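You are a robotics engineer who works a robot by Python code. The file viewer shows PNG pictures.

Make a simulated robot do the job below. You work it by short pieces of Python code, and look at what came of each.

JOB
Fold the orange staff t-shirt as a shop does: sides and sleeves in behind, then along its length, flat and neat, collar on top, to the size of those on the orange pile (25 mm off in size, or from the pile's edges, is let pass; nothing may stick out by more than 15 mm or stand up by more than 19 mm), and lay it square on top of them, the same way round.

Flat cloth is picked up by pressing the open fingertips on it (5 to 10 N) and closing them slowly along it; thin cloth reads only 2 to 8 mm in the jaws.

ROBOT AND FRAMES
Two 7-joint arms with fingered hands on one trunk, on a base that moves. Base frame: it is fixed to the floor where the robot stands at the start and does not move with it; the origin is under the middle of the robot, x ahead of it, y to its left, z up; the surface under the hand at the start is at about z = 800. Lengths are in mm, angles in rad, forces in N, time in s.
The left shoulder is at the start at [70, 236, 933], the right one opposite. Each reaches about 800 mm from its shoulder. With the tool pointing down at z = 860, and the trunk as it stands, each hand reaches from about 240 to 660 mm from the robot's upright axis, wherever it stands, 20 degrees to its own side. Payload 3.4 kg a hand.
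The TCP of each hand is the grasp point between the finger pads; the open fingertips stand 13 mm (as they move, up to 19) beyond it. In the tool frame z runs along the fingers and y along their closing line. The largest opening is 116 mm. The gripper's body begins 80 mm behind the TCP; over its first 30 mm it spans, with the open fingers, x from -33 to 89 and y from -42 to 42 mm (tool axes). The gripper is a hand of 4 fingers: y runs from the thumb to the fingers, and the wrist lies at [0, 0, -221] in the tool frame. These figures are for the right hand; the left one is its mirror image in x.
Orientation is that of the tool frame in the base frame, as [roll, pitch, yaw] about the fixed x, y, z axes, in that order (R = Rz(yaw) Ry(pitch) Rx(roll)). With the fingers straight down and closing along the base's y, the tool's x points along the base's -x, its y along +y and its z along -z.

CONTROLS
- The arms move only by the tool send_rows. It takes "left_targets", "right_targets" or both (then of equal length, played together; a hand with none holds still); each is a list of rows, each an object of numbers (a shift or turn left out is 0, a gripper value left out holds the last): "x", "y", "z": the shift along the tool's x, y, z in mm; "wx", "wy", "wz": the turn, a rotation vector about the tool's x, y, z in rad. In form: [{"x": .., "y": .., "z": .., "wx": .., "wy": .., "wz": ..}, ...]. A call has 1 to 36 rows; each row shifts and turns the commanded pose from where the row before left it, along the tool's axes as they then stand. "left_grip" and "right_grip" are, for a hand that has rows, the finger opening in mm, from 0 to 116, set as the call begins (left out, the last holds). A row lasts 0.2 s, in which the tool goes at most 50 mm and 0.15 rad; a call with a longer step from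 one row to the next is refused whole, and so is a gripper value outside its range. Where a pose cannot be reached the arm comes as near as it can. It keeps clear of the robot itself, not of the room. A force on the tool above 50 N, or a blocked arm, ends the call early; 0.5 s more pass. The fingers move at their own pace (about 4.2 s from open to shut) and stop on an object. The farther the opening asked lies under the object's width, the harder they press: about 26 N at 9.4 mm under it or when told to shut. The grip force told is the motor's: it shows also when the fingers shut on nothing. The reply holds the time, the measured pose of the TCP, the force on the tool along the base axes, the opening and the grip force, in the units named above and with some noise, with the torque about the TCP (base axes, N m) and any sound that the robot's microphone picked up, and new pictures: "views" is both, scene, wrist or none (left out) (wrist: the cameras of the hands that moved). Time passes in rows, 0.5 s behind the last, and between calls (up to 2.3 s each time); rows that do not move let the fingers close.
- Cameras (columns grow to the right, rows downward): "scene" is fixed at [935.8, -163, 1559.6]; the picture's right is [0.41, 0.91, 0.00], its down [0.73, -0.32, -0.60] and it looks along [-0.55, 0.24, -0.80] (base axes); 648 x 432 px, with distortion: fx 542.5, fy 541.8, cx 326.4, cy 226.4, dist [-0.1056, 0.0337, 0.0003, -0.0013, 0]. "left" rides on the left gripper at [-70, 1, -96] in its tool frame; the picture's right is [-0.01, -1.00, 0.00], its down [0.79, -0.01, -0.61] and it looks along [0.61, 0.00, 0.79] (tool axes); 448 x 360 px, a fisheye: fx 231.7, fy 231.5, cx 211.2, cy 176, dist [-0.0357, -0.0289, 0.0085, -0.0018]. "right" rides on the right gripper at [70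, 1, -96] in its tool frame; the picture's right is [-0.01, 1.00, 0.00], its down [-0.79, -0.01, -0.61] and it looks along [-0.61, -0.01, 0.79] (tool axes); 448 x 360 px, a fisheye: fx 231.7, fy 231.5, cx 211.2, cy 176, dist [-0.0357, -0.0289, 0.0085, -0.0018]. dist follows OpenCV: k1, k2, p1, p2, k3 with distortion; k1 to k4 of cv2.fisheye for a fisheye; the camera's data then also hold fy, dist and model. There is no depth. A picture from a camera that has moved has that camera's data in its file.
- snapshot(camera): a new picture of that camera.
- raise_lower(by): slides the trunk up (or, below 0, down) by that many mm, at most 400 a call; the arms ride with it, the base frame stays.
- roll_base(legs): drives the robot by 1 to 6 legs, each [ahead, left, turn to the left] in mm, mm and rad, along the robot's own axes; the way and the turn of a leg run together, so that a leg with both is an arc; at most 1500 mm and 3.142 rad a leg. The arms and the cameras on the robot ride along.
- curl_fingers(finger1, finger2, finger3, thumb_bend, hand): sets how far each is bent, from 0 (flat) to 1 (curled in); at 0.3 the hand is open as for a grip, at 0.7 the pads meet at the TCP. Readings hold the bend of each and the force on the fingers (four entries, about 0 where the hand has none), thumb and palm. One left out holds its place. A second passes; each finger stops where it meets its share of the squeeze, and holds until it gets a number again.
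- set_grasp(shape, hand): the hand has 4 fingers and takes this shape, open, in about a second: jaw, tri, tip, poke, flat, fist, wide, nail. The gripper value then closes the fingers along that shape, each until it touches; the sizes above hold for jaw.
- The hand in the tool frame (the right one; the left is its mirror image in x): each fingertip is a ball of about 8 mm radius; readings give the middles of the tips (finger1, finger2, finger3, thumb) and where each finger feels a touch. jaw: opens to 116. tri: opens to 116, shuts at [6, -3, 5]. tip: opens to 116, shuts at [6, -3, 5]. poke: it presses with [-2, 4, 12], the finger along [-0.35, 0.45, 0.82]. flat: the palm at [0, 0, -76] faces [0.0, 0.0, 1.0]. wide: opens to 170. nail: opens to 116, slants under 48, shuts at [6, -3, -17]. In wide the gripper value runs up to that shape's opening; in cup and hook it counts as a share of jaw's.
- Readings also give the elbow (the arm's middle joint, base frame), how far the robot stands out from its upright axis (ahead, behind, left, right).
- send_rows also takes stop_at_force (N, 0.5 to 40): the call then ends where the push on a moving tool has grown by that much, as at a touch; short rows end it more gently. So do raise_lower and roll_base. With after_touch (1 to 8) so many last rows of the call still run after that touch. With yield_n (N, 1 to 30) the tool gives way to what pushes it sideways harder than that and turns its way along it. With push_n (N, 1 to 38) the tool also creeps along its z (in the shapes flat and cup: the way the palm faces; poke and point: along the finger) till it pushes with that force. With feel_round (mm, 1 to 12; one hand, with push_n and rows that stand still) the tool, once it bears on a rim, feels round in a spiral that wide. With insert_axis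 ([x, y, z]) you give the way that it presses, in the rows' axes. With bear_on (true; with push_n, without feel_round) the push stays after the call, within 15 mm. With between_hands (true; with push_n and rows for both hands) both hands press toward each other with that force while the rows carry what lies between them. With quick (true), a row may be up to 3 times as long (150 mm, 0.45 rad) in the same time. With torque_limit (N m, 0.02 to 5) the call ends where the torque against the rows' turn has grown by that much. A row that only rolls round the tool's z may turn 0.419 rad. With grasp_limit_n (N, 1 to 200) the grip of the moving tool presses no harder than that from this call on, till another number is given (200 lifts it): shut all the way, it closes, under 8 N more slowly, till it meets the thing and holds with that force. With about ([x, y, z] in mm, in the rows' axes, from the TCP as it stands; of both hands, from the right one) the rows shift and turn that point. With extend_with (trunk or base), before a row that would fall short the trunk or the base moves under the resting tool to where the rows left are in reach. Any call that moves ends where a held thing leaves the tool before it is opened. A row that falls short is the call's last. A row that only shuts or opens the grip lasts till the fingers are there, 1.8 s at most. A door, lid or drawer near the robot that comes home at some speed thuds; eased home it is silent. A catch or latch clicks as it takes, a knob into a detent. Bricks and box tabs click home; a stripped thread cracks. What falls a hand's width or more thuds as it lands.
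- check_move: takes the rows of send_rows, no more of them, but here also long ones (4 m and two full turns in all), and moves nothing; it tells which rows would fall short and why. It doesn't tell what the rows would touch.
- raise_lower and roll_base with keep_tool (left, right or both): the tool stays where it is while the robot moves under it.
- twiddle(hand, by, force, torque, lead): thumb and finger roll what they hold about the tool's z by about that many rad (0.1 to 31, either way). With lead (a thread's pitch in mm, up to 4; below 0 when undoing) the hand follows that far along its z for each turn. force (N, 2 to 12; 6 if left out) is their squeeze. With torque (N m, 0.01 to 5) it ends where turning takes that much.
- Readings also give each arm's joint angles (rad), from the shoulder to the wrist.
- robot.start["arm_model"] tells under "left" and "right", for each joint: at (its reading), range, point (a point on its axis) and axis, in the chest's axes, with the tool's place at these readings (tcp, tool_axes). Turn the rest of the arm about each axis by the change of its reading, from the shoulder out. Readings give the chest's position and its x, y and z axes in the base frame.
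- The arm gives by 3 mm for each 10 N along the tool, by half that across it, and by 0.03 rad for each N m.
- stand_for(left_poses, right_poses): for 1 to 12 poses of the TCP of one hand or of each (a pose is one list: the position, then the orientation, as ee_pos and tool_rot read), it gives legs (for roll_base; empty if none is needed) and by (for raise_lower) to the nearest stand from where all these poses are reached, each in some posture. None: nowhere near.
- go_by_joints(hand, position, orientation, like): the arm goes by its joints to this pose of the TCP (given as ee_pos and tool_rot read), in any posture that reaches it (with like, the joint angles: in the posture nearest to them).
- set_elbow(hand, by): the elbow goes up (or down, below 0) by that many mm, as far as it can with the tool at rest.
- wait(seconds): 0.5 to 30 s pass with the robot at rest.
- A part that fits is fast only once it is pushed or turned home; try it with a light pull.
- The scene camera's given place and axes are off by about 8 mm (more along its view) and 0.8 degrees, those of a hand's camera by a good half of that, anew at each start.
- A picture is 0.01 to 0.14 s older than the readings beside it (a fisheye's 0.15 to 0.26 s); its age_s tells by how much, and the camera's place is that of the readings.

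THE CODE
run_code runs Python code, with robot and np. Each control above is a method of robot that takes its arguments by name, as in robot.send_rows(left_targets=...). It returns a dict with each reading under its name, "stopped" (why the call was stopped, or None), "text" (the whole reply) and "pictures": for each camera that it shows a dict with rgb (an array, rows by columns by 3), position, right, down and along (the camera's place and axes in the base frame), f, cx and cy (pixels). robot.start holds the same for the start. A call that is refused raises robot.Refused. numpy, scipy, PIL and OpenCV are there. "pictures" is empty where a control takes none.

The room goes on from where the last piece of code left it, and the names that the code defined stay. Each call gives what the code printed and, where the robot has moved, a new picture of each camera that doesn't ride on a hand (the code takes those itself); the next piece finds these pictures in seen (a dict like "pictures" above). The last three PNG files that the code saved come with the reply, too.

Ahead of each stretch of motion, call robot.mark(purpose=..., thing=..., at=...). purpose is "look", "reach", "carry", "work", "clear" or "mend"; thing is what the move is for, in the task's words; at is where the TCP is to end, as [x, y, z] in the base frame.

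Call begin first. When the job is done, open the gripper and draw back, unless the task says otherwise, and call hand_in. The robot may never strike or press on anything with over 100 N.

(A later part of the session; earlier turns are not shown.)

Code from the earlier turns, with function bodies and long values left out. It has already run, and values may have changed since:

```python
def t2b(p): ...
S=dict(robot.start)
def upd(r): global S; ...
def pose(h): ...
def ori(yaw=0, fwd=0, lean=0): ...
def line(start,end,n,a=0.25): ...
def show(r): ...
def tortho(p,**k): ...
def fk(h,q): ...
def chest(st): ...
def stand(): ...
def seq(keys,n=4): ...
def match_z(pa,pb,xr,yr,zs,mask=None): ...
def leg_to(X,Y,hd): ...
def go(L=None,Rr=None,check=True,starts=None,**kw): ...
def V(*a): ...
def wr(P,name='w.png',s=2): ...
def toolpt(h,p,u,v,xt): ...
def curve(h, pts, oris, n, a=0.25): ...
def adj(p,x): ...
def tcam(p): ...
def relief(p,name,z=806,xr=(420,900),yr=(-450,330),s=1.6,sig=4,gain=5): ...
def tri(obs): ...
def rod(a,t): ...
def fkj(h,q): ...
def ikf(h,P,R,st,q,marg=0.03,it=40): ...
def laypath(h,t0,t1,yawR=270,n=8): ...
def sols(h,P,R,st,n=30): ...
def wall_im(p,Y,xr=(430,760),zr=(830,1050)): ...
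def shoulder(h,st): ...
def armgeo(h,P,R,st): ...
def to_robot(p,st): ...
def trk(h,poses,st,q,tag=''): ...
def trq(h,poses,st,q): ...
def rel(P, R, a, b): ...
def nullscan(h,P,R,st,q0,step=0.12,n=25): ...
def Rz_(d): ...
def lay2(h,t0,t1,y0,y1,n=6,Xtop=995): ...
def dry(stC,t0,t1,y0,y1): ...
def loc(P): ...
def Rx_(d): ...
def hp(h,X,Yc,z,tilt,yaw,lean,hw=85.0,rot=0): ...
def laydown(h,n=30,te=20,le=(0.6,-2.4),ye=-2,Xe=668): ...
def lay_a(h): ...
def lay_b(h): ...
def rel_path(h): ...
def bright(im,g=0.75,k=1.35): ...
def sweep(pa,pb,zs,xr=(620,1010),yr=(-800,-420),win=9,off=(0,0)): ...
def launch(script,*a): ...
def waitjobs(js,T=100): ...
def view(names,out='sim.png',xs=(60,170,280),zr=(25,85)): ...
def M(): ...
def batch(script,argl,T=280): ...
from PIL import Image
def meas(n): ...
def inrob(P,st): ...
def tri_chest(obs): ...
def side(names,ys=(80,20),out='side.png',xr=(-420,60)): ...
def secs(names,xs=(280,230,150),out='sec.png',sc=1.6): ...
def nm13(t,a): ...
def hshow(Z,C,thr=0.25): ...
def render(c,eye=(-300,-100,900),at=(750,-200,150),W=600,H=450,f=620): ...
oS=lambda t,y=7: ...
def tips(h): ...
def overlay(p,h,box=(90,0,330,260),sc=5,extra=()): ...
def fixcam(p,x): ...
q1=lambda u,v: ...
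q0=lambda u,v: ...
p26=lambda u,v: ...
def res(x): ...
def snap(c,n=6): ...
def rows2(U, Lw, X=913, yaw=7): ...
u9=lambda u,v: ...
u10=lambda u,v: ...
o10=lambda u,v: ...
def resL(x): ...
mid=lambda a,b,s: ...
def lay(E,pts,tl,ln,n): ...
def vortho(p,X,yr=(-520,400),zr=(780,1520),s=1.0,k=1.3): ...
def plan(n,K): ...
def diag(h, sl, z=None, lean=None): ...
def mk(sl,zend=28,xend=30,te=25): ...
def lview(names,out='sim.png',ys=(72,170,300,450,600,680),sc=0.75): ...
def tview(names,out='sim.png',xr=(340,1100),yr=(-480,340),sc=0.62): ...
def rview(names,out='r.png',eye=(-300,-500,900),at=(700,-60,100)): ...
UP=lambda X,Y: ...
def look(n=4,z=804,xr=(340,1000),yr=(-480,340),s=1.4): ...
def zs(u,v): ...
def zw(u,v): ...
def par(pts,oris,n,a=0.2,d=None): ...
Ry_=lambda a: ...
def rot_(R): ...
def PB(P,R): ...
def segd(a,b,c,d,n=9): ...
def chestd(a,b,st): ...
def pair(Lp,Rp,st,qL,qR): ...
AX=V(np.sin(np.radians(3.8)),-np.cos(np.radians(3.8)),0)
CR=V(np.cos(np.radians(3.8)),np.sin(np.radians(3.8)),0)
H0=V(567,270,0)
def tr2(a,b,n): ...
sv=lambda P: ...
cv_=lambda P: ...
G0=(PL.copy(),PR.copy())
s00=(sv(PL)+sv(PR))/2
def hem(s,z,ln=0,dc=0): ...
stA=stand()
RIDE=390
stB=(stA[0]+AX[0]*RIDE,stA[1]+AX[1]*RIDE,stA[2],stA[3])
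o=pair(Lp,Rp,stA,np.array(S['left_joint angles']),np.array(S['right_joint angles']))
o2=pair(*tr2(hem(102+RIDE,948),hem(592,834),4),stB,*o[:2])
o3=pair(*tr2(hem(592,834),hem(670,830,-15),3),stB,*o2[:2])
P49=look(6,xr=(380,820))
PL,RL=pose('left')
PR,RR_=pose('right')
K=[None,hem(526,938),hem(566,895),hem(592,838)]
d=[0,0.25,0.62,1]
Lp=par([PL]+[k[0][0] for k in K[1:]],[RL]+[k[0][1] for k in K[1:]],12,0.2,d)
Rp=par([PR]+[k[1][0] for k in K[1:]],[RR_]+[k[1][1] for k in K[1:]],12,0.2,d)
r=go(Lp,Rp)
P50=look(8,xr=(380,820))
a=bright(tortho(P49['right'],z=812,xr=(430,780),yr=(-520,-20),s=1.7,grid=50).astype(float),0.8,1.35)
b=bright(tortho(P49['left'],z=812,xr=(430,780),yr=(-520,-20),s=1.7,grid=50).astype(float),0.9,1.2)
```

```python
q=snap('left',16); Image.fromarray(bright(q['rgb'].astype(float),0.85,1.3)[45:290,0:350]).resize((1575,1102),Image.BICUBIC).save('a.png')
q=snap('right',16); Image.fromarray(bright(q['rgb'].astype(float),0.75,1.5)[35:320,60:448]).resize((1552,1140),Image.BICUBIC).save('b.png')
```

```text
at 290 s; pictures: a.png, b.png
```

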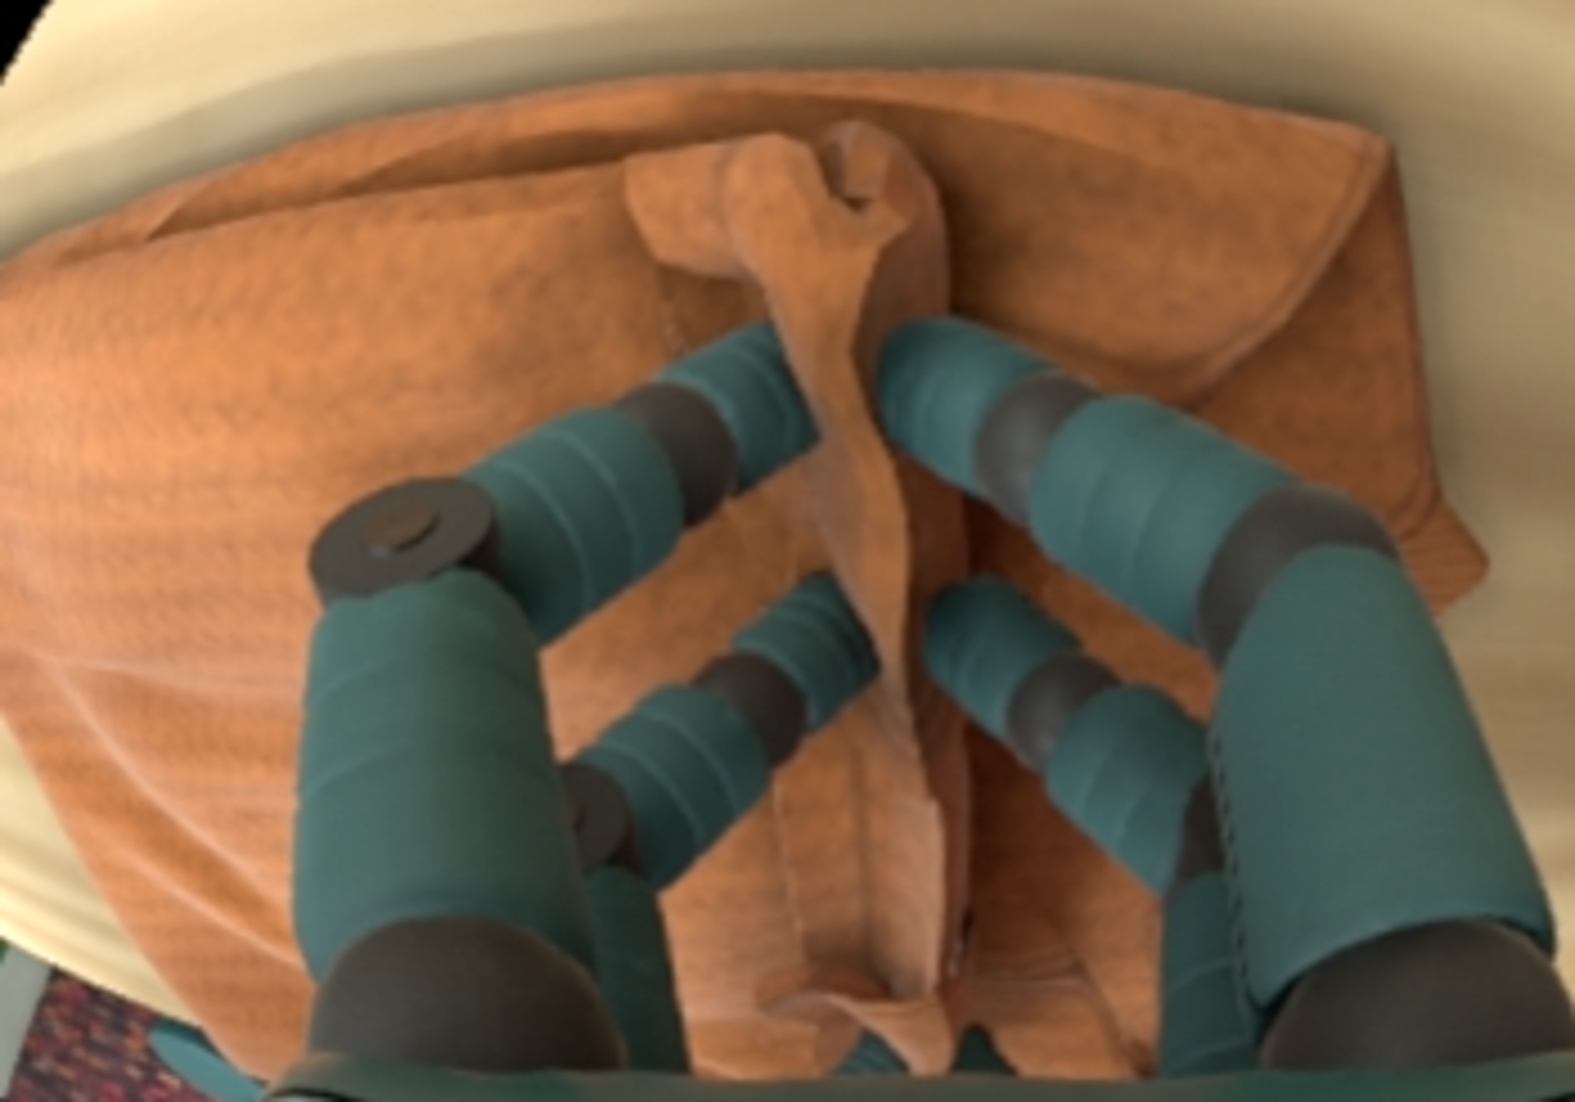

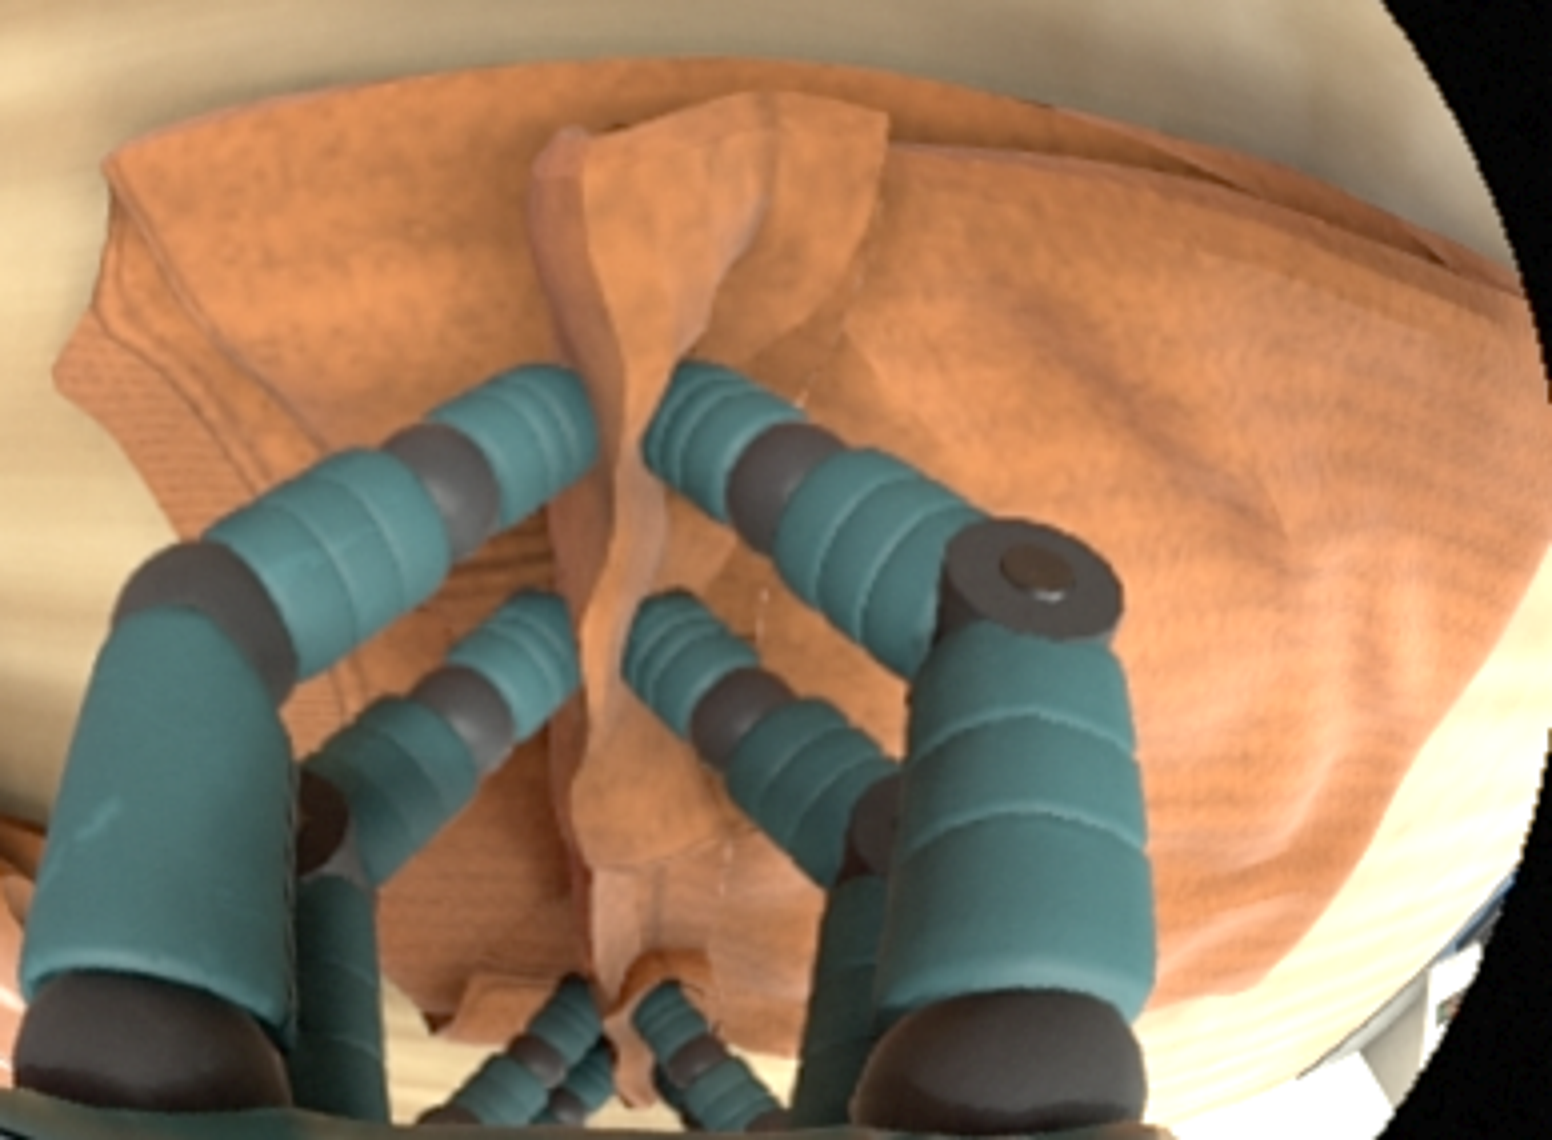

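```python
robot.mark(purpose='clear',thing='orange staff t-shirt',at=t2b(hem(665,880)[1][0]).round().tolist())
PL,RL=pose('left'); PR,RR_=pose('right')
Lp=line((PL,RL),(PL+V(0,0,4),RL),2,0); Lp+=[Lp[-1]]*2; Rp=line((PR,RR_),(PR+V(0,0,4),RR_),2,0); Rp+=[Rp[-1]]*2
r=go(Lp,Rp,left_grip=76,right_grip=76)
print(tips('left').round(),tips('right').round())
P51=look(6,xr=(380,820))
```

```text
stopped: None t 291.6
left T [ 691.  -315.2  841.8] z_t [ 0.  0. -1.] y_t [-0.06  1.    0.  ] F [-0.  -0.5 -0.3] w 76.6 gf 0.0 elb [ 548.  -46. 1108.] q [1.487, 0.157, -1.672, 1.072, -1.595, 1.428, -0.319]
right T [ 530.4 -326.3  841.7] z_t [-0. -0. -1.] y_t [-0.06  1.   -0.  ] F [-0.2 -0.4 -0.1] w 76.6 gf 0.1 elb [ 378. -590. 1065.] q [1.295, 0.407, -1.504, 1.833, -1.826, 1.597, 2.658]
base T [ 154.1 -197.5] -15.3 chest z 1134.3 out [650.0, 260.0, 320.0, 370.0]
[[ 707. -267.  836.]
 [ 670. -271.  836.]
 [ 675. -363.  837.]
 [ 713. -360.  836.]] [[ 508. -282.  838.]
 [ 546. -279.  837.]
 [ 552. -370.  836.]
 [ 515. -373.  837.]]
at 292 s; pictures: scene, w.png, s.png, a.png
```

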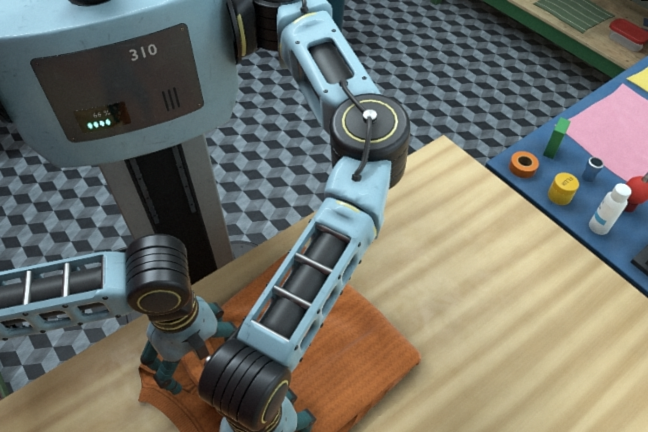

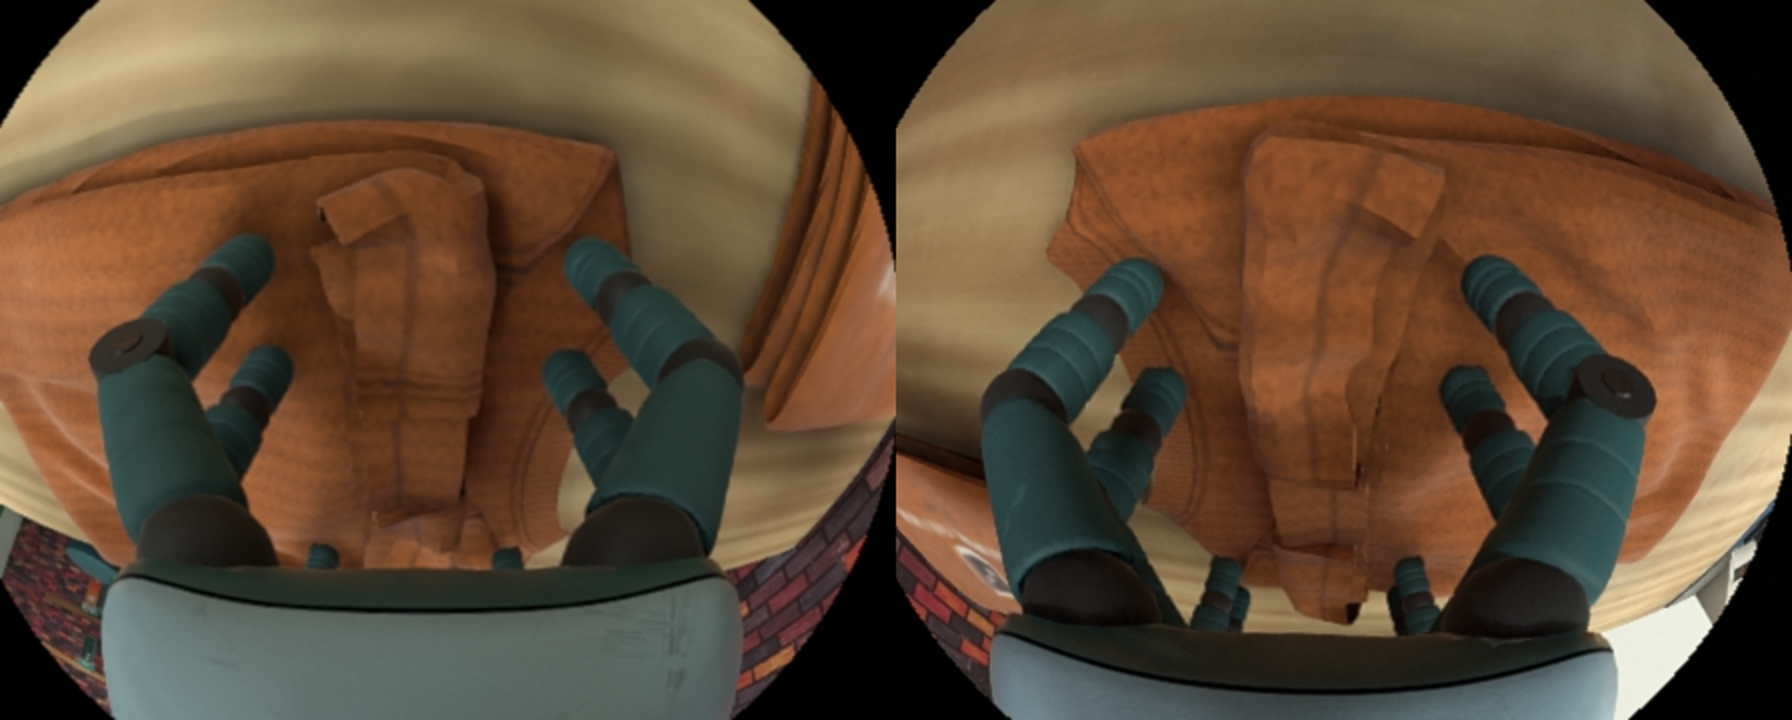

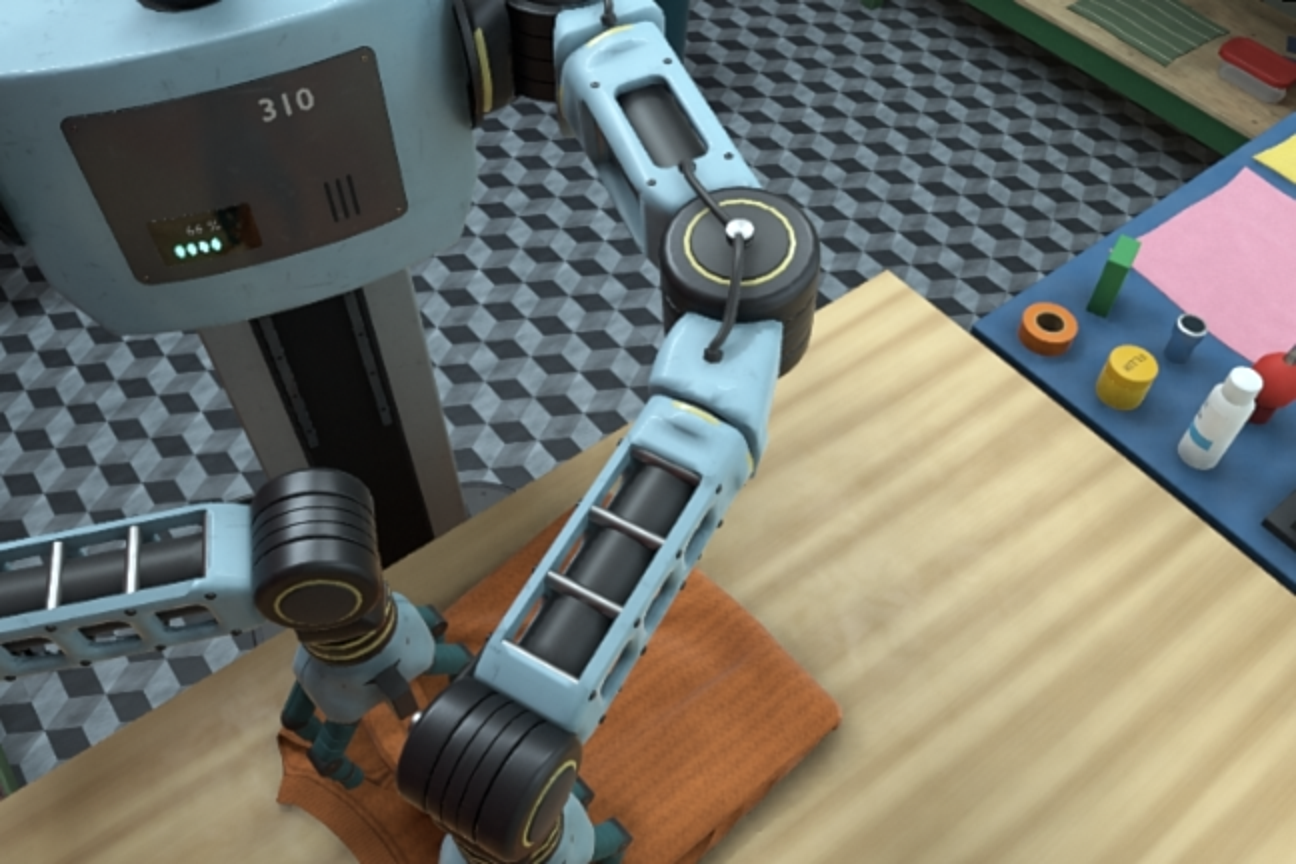

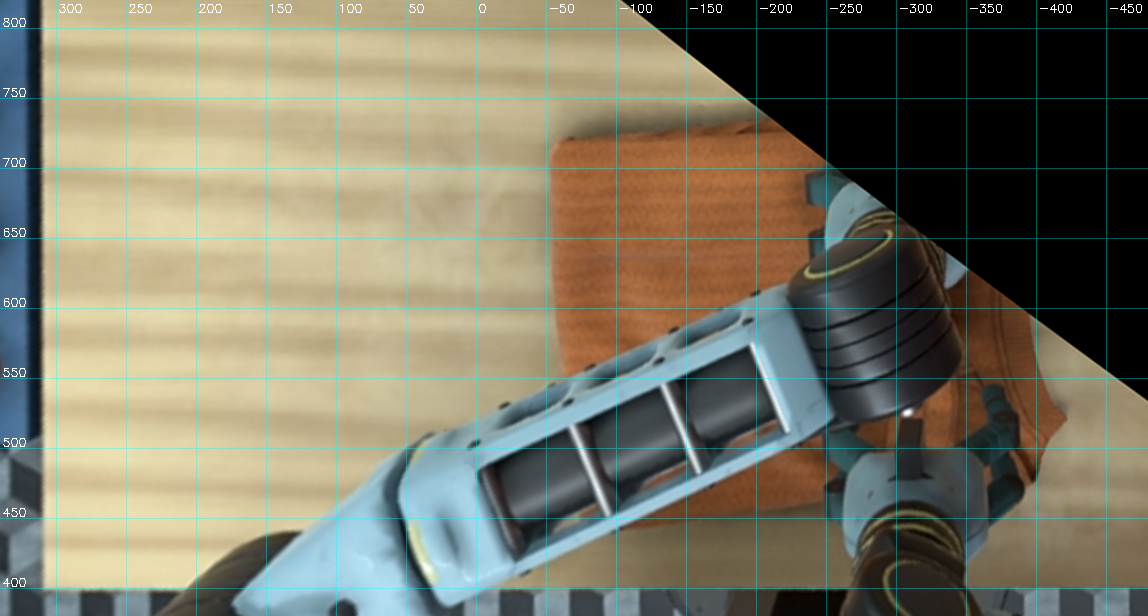

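```python
robot.mark(purpose='work',thing='orange staff t-shirt',at=t2b(hem(668,834)[1][0]).round().tolist())
PL,RL=pose('left'); PR,RR_=pose('right')
K=[hem(594,834),hem(668,834,-3)]
Lp=line((PL,RL),K[0][0],2,0)+line(K[0][0],K[1][0],15,0); Rp=line((PR,RR_),K[0][1],2,0)+line(K[0][1],K[1][1],15,0)
r=go(Lp,Rp,left_grip=30,right_grip=30,stop_at_force=3.5)
print(tips('left').round(),tips('right').round())
P52=look(6,xr=(380,820))
```

```text
stopped: stopped in row 16 (right hand): the held thing left the tool; the commanded pose is now the measured one t 295.4
left T [ 695.4 -383.   833.7] z_t [ 0.   -0.04 -1.  ] y_t [-0.07  1.   -0.04] F [-0.2  0.   0.1] w 21.4 gf 0.0 elb [ 516. -126. 1099.] q [1.443, -0.155, -1.648, 0.613, -1.578, 1.395, -0.461]
right T [ 535.2 -393.5  833.8] z_t [ 0.01 -0.04 -1.  ] y_t [-0.07  1.   -0.04] F [ 0.1 -0.2 -0.1] w 29.1 gf 0.1 elb [ 350. -627. 1070.] q [1.297, 0.579, -1.515, 1.881, -1.852, 1.583, 2.529]
base T [ 154.1 -197.5] -15.3 chest z 1134.3 out [670.0, 260.0, 300.0, 420.0]
[[ 713. -363.  829.]
 [ 675. -367.  828.]
 [ 678. -402.  830.]
 [ 715. -400.  830.]] [[ 514. -372.  827.]
 [ 552. -369.  827.]
 [ 556. -416.  830.]
 [ 519. -419.  829.]]
at 296 s; pictures: scene, w.png, s.png, a.png
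```

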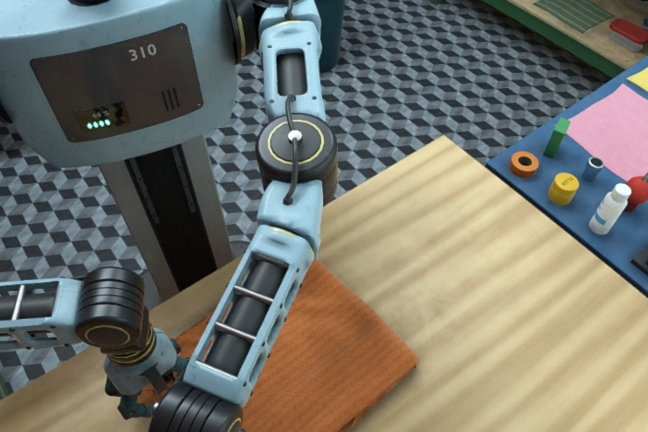

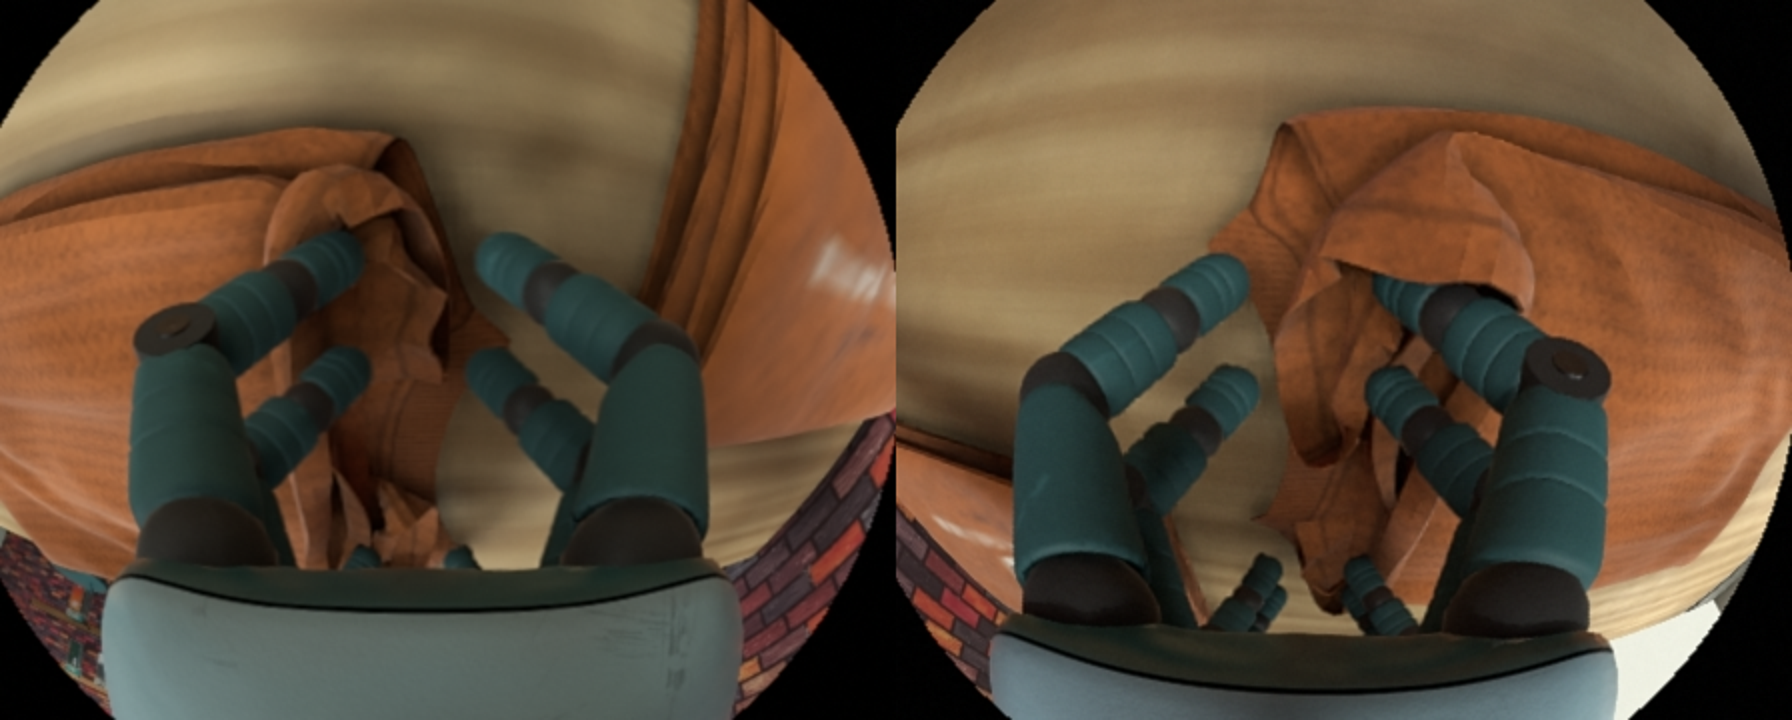

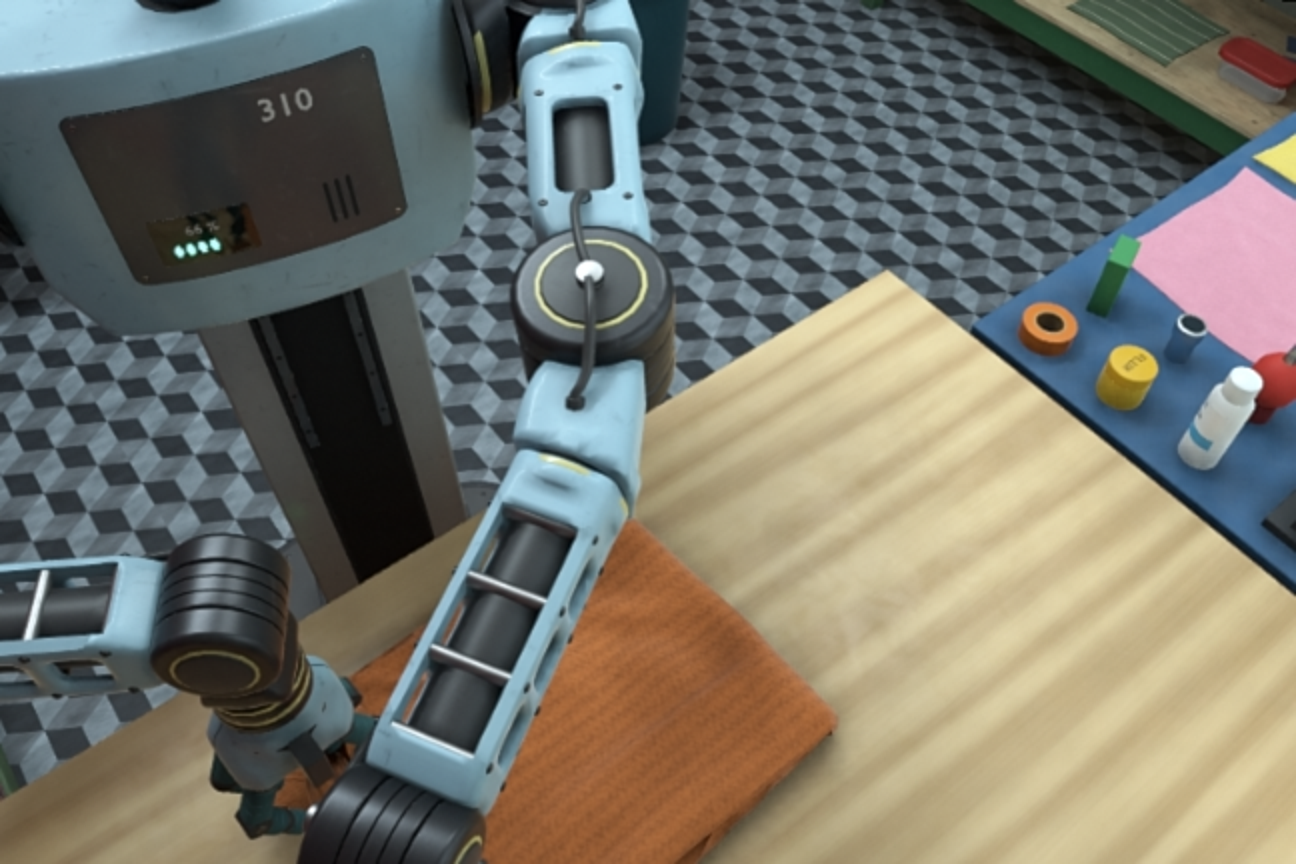

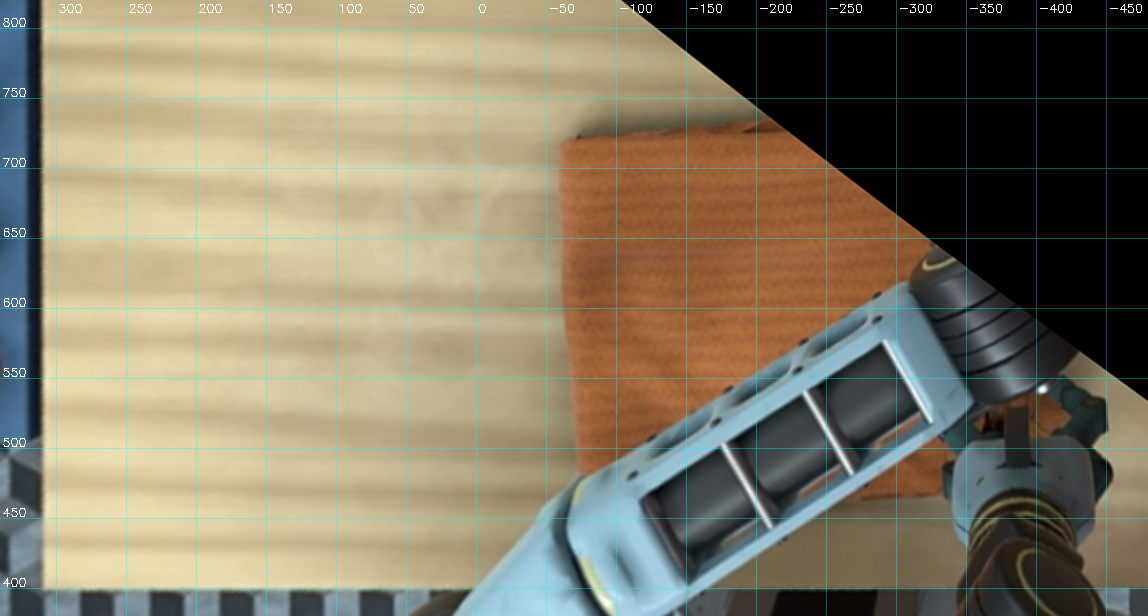

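```python
q=snap('left',16); Image.fromarray(bright(q['rgb'].astype(float),0.8,1.4)[50:295,90:300]).resize((1155,1347),Image.BICUBIC).save('a.png')
q=snap('right',16); Image.fromarray(bright(q['rgb'].astype(float),0.7,1.6)[40:320,140:370]).resize((1150,1400),Image.BICUBIC).save('b.png')
```

```text
at 300 s; pictures: a.png, b.png
```

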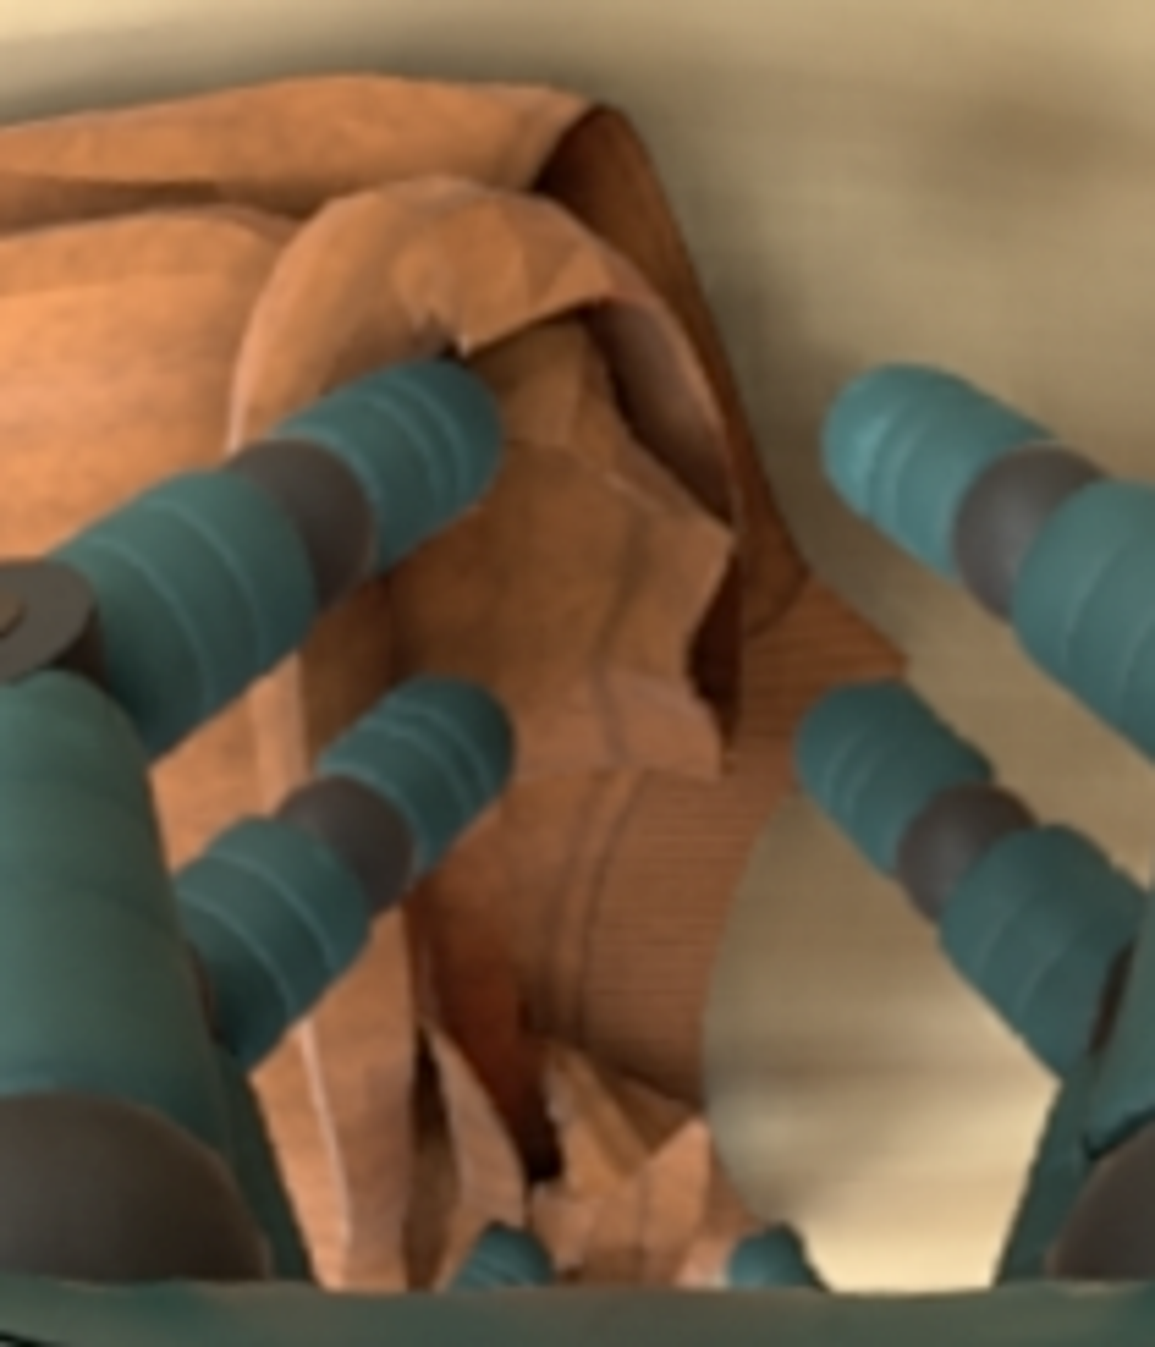

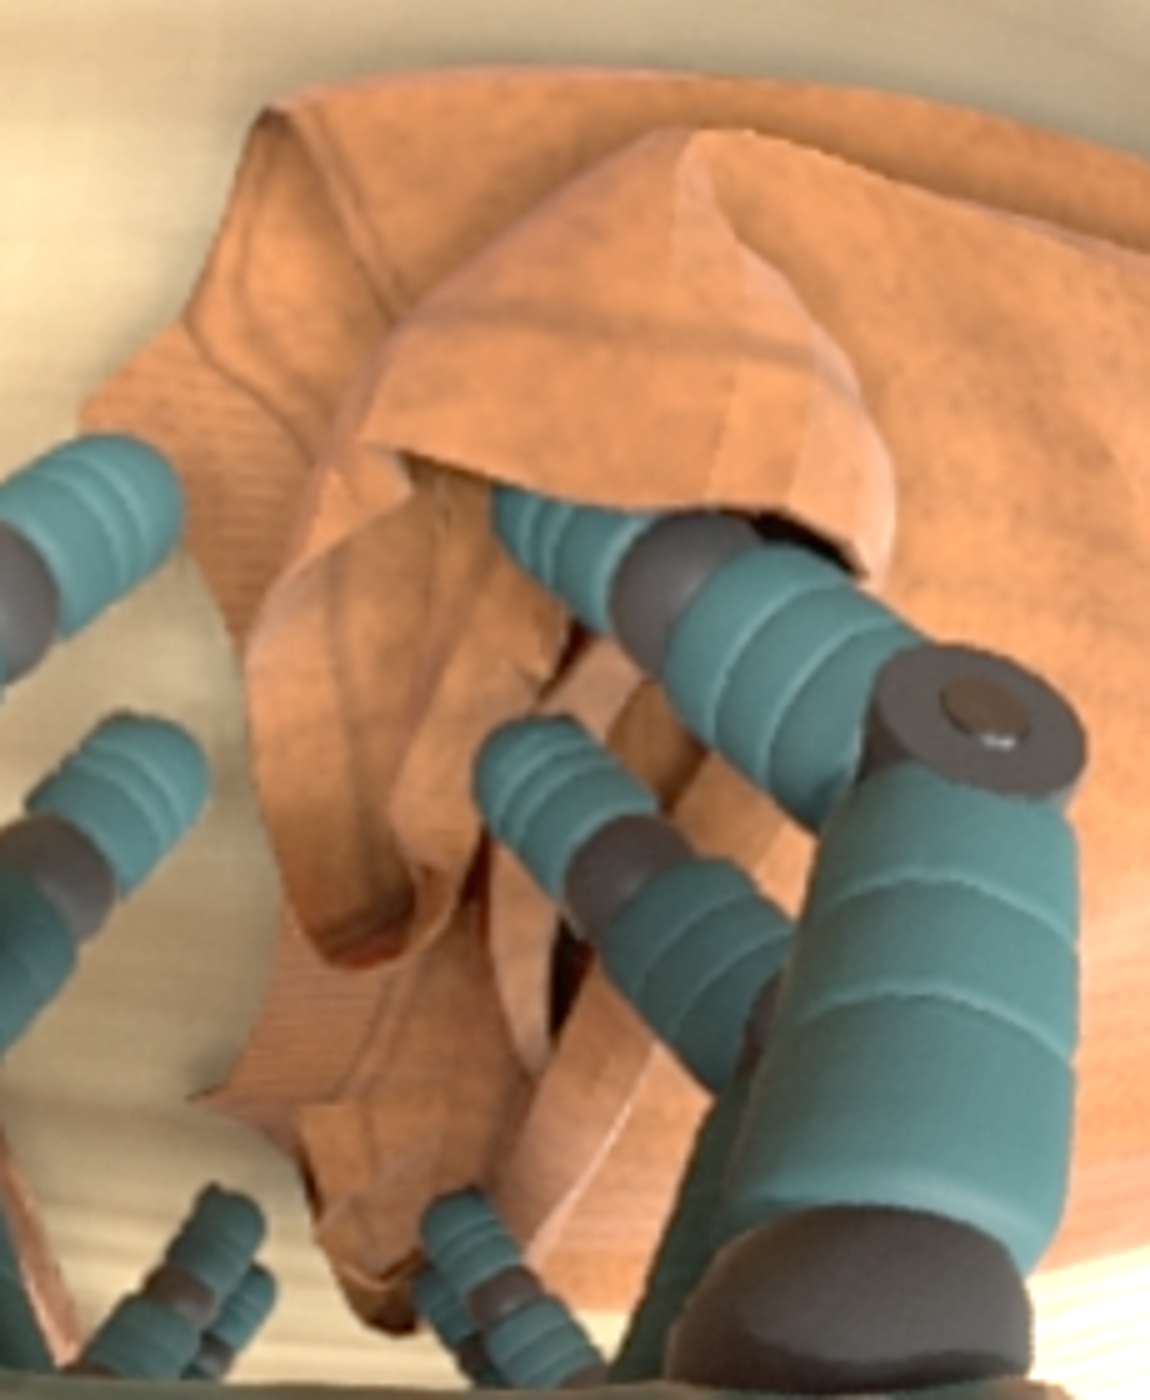

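```python
robot.mark(purpose='clear',thing='orange staff t-shirt',at=t2b(hem(660,905)[1][0]).round().tolist())
PL,RL=pose('left'); PR,RR_=pose('right')
K=[hem(676,842,-6),hem(680,868,-8),hem(660,905,0)]; d=[0,0.28,0.6,1]
Lp=par([PL]+[k[0][0] for k in K],[RL]+[k[0][1] for k in K],9,0.15,d); Rp=par([PR]+[k[1][0] for k in K],[RR_]+[k[1][1] for k in K],9,0.15,d)
r=go(Lp,Rp)
P53=look(10,xr=(380,820))
Image.fromarray(bright(P53['left']['rgb'].astype(float),0.8,1.35)[40:290,60:290]).resize((1150,1250),Image.BICUBIC).save('a.png')
Image.fromarray(bright(P53['right']['rgb'].astype(float),0.7,1.55)[40:310,140:380]).resize((1200,1350),Image.BICUBIC).save('b.png')
```

```text
stopped: None t 303.4
left T [ 694.6 -381.3  905.1] z_t [ 0.01 -0.   -1.  ] y_t [-0.07  1.   -0.  ] F [ 0.3 -0.2 -0.1] w 29.8 gf 0.0 elb [ 517. -129. 1134.] q [1.574, -0.161, -1.611, 0.634, -1.541, 1.543, -0.44]
right T [ 534.8 -393.7  905.1] z_t [ 0. -0. -1.] y_t [-0.07  1.   -0.  ] F [-0.6 -0.5  0.4] w 29.4 gf 0.0 elb [ 350. -635. 1095.] q [1.388, 0.604, -1.393, 1.916, -1.693, 1.693, 2.531]
base T [ 154.1 -197.5] -15.3 chest z 1134.3 out [670.0, 260.0, 300.0, 430.0]
at 303 s; pictures: scene, s.png, a.png, b.png
```

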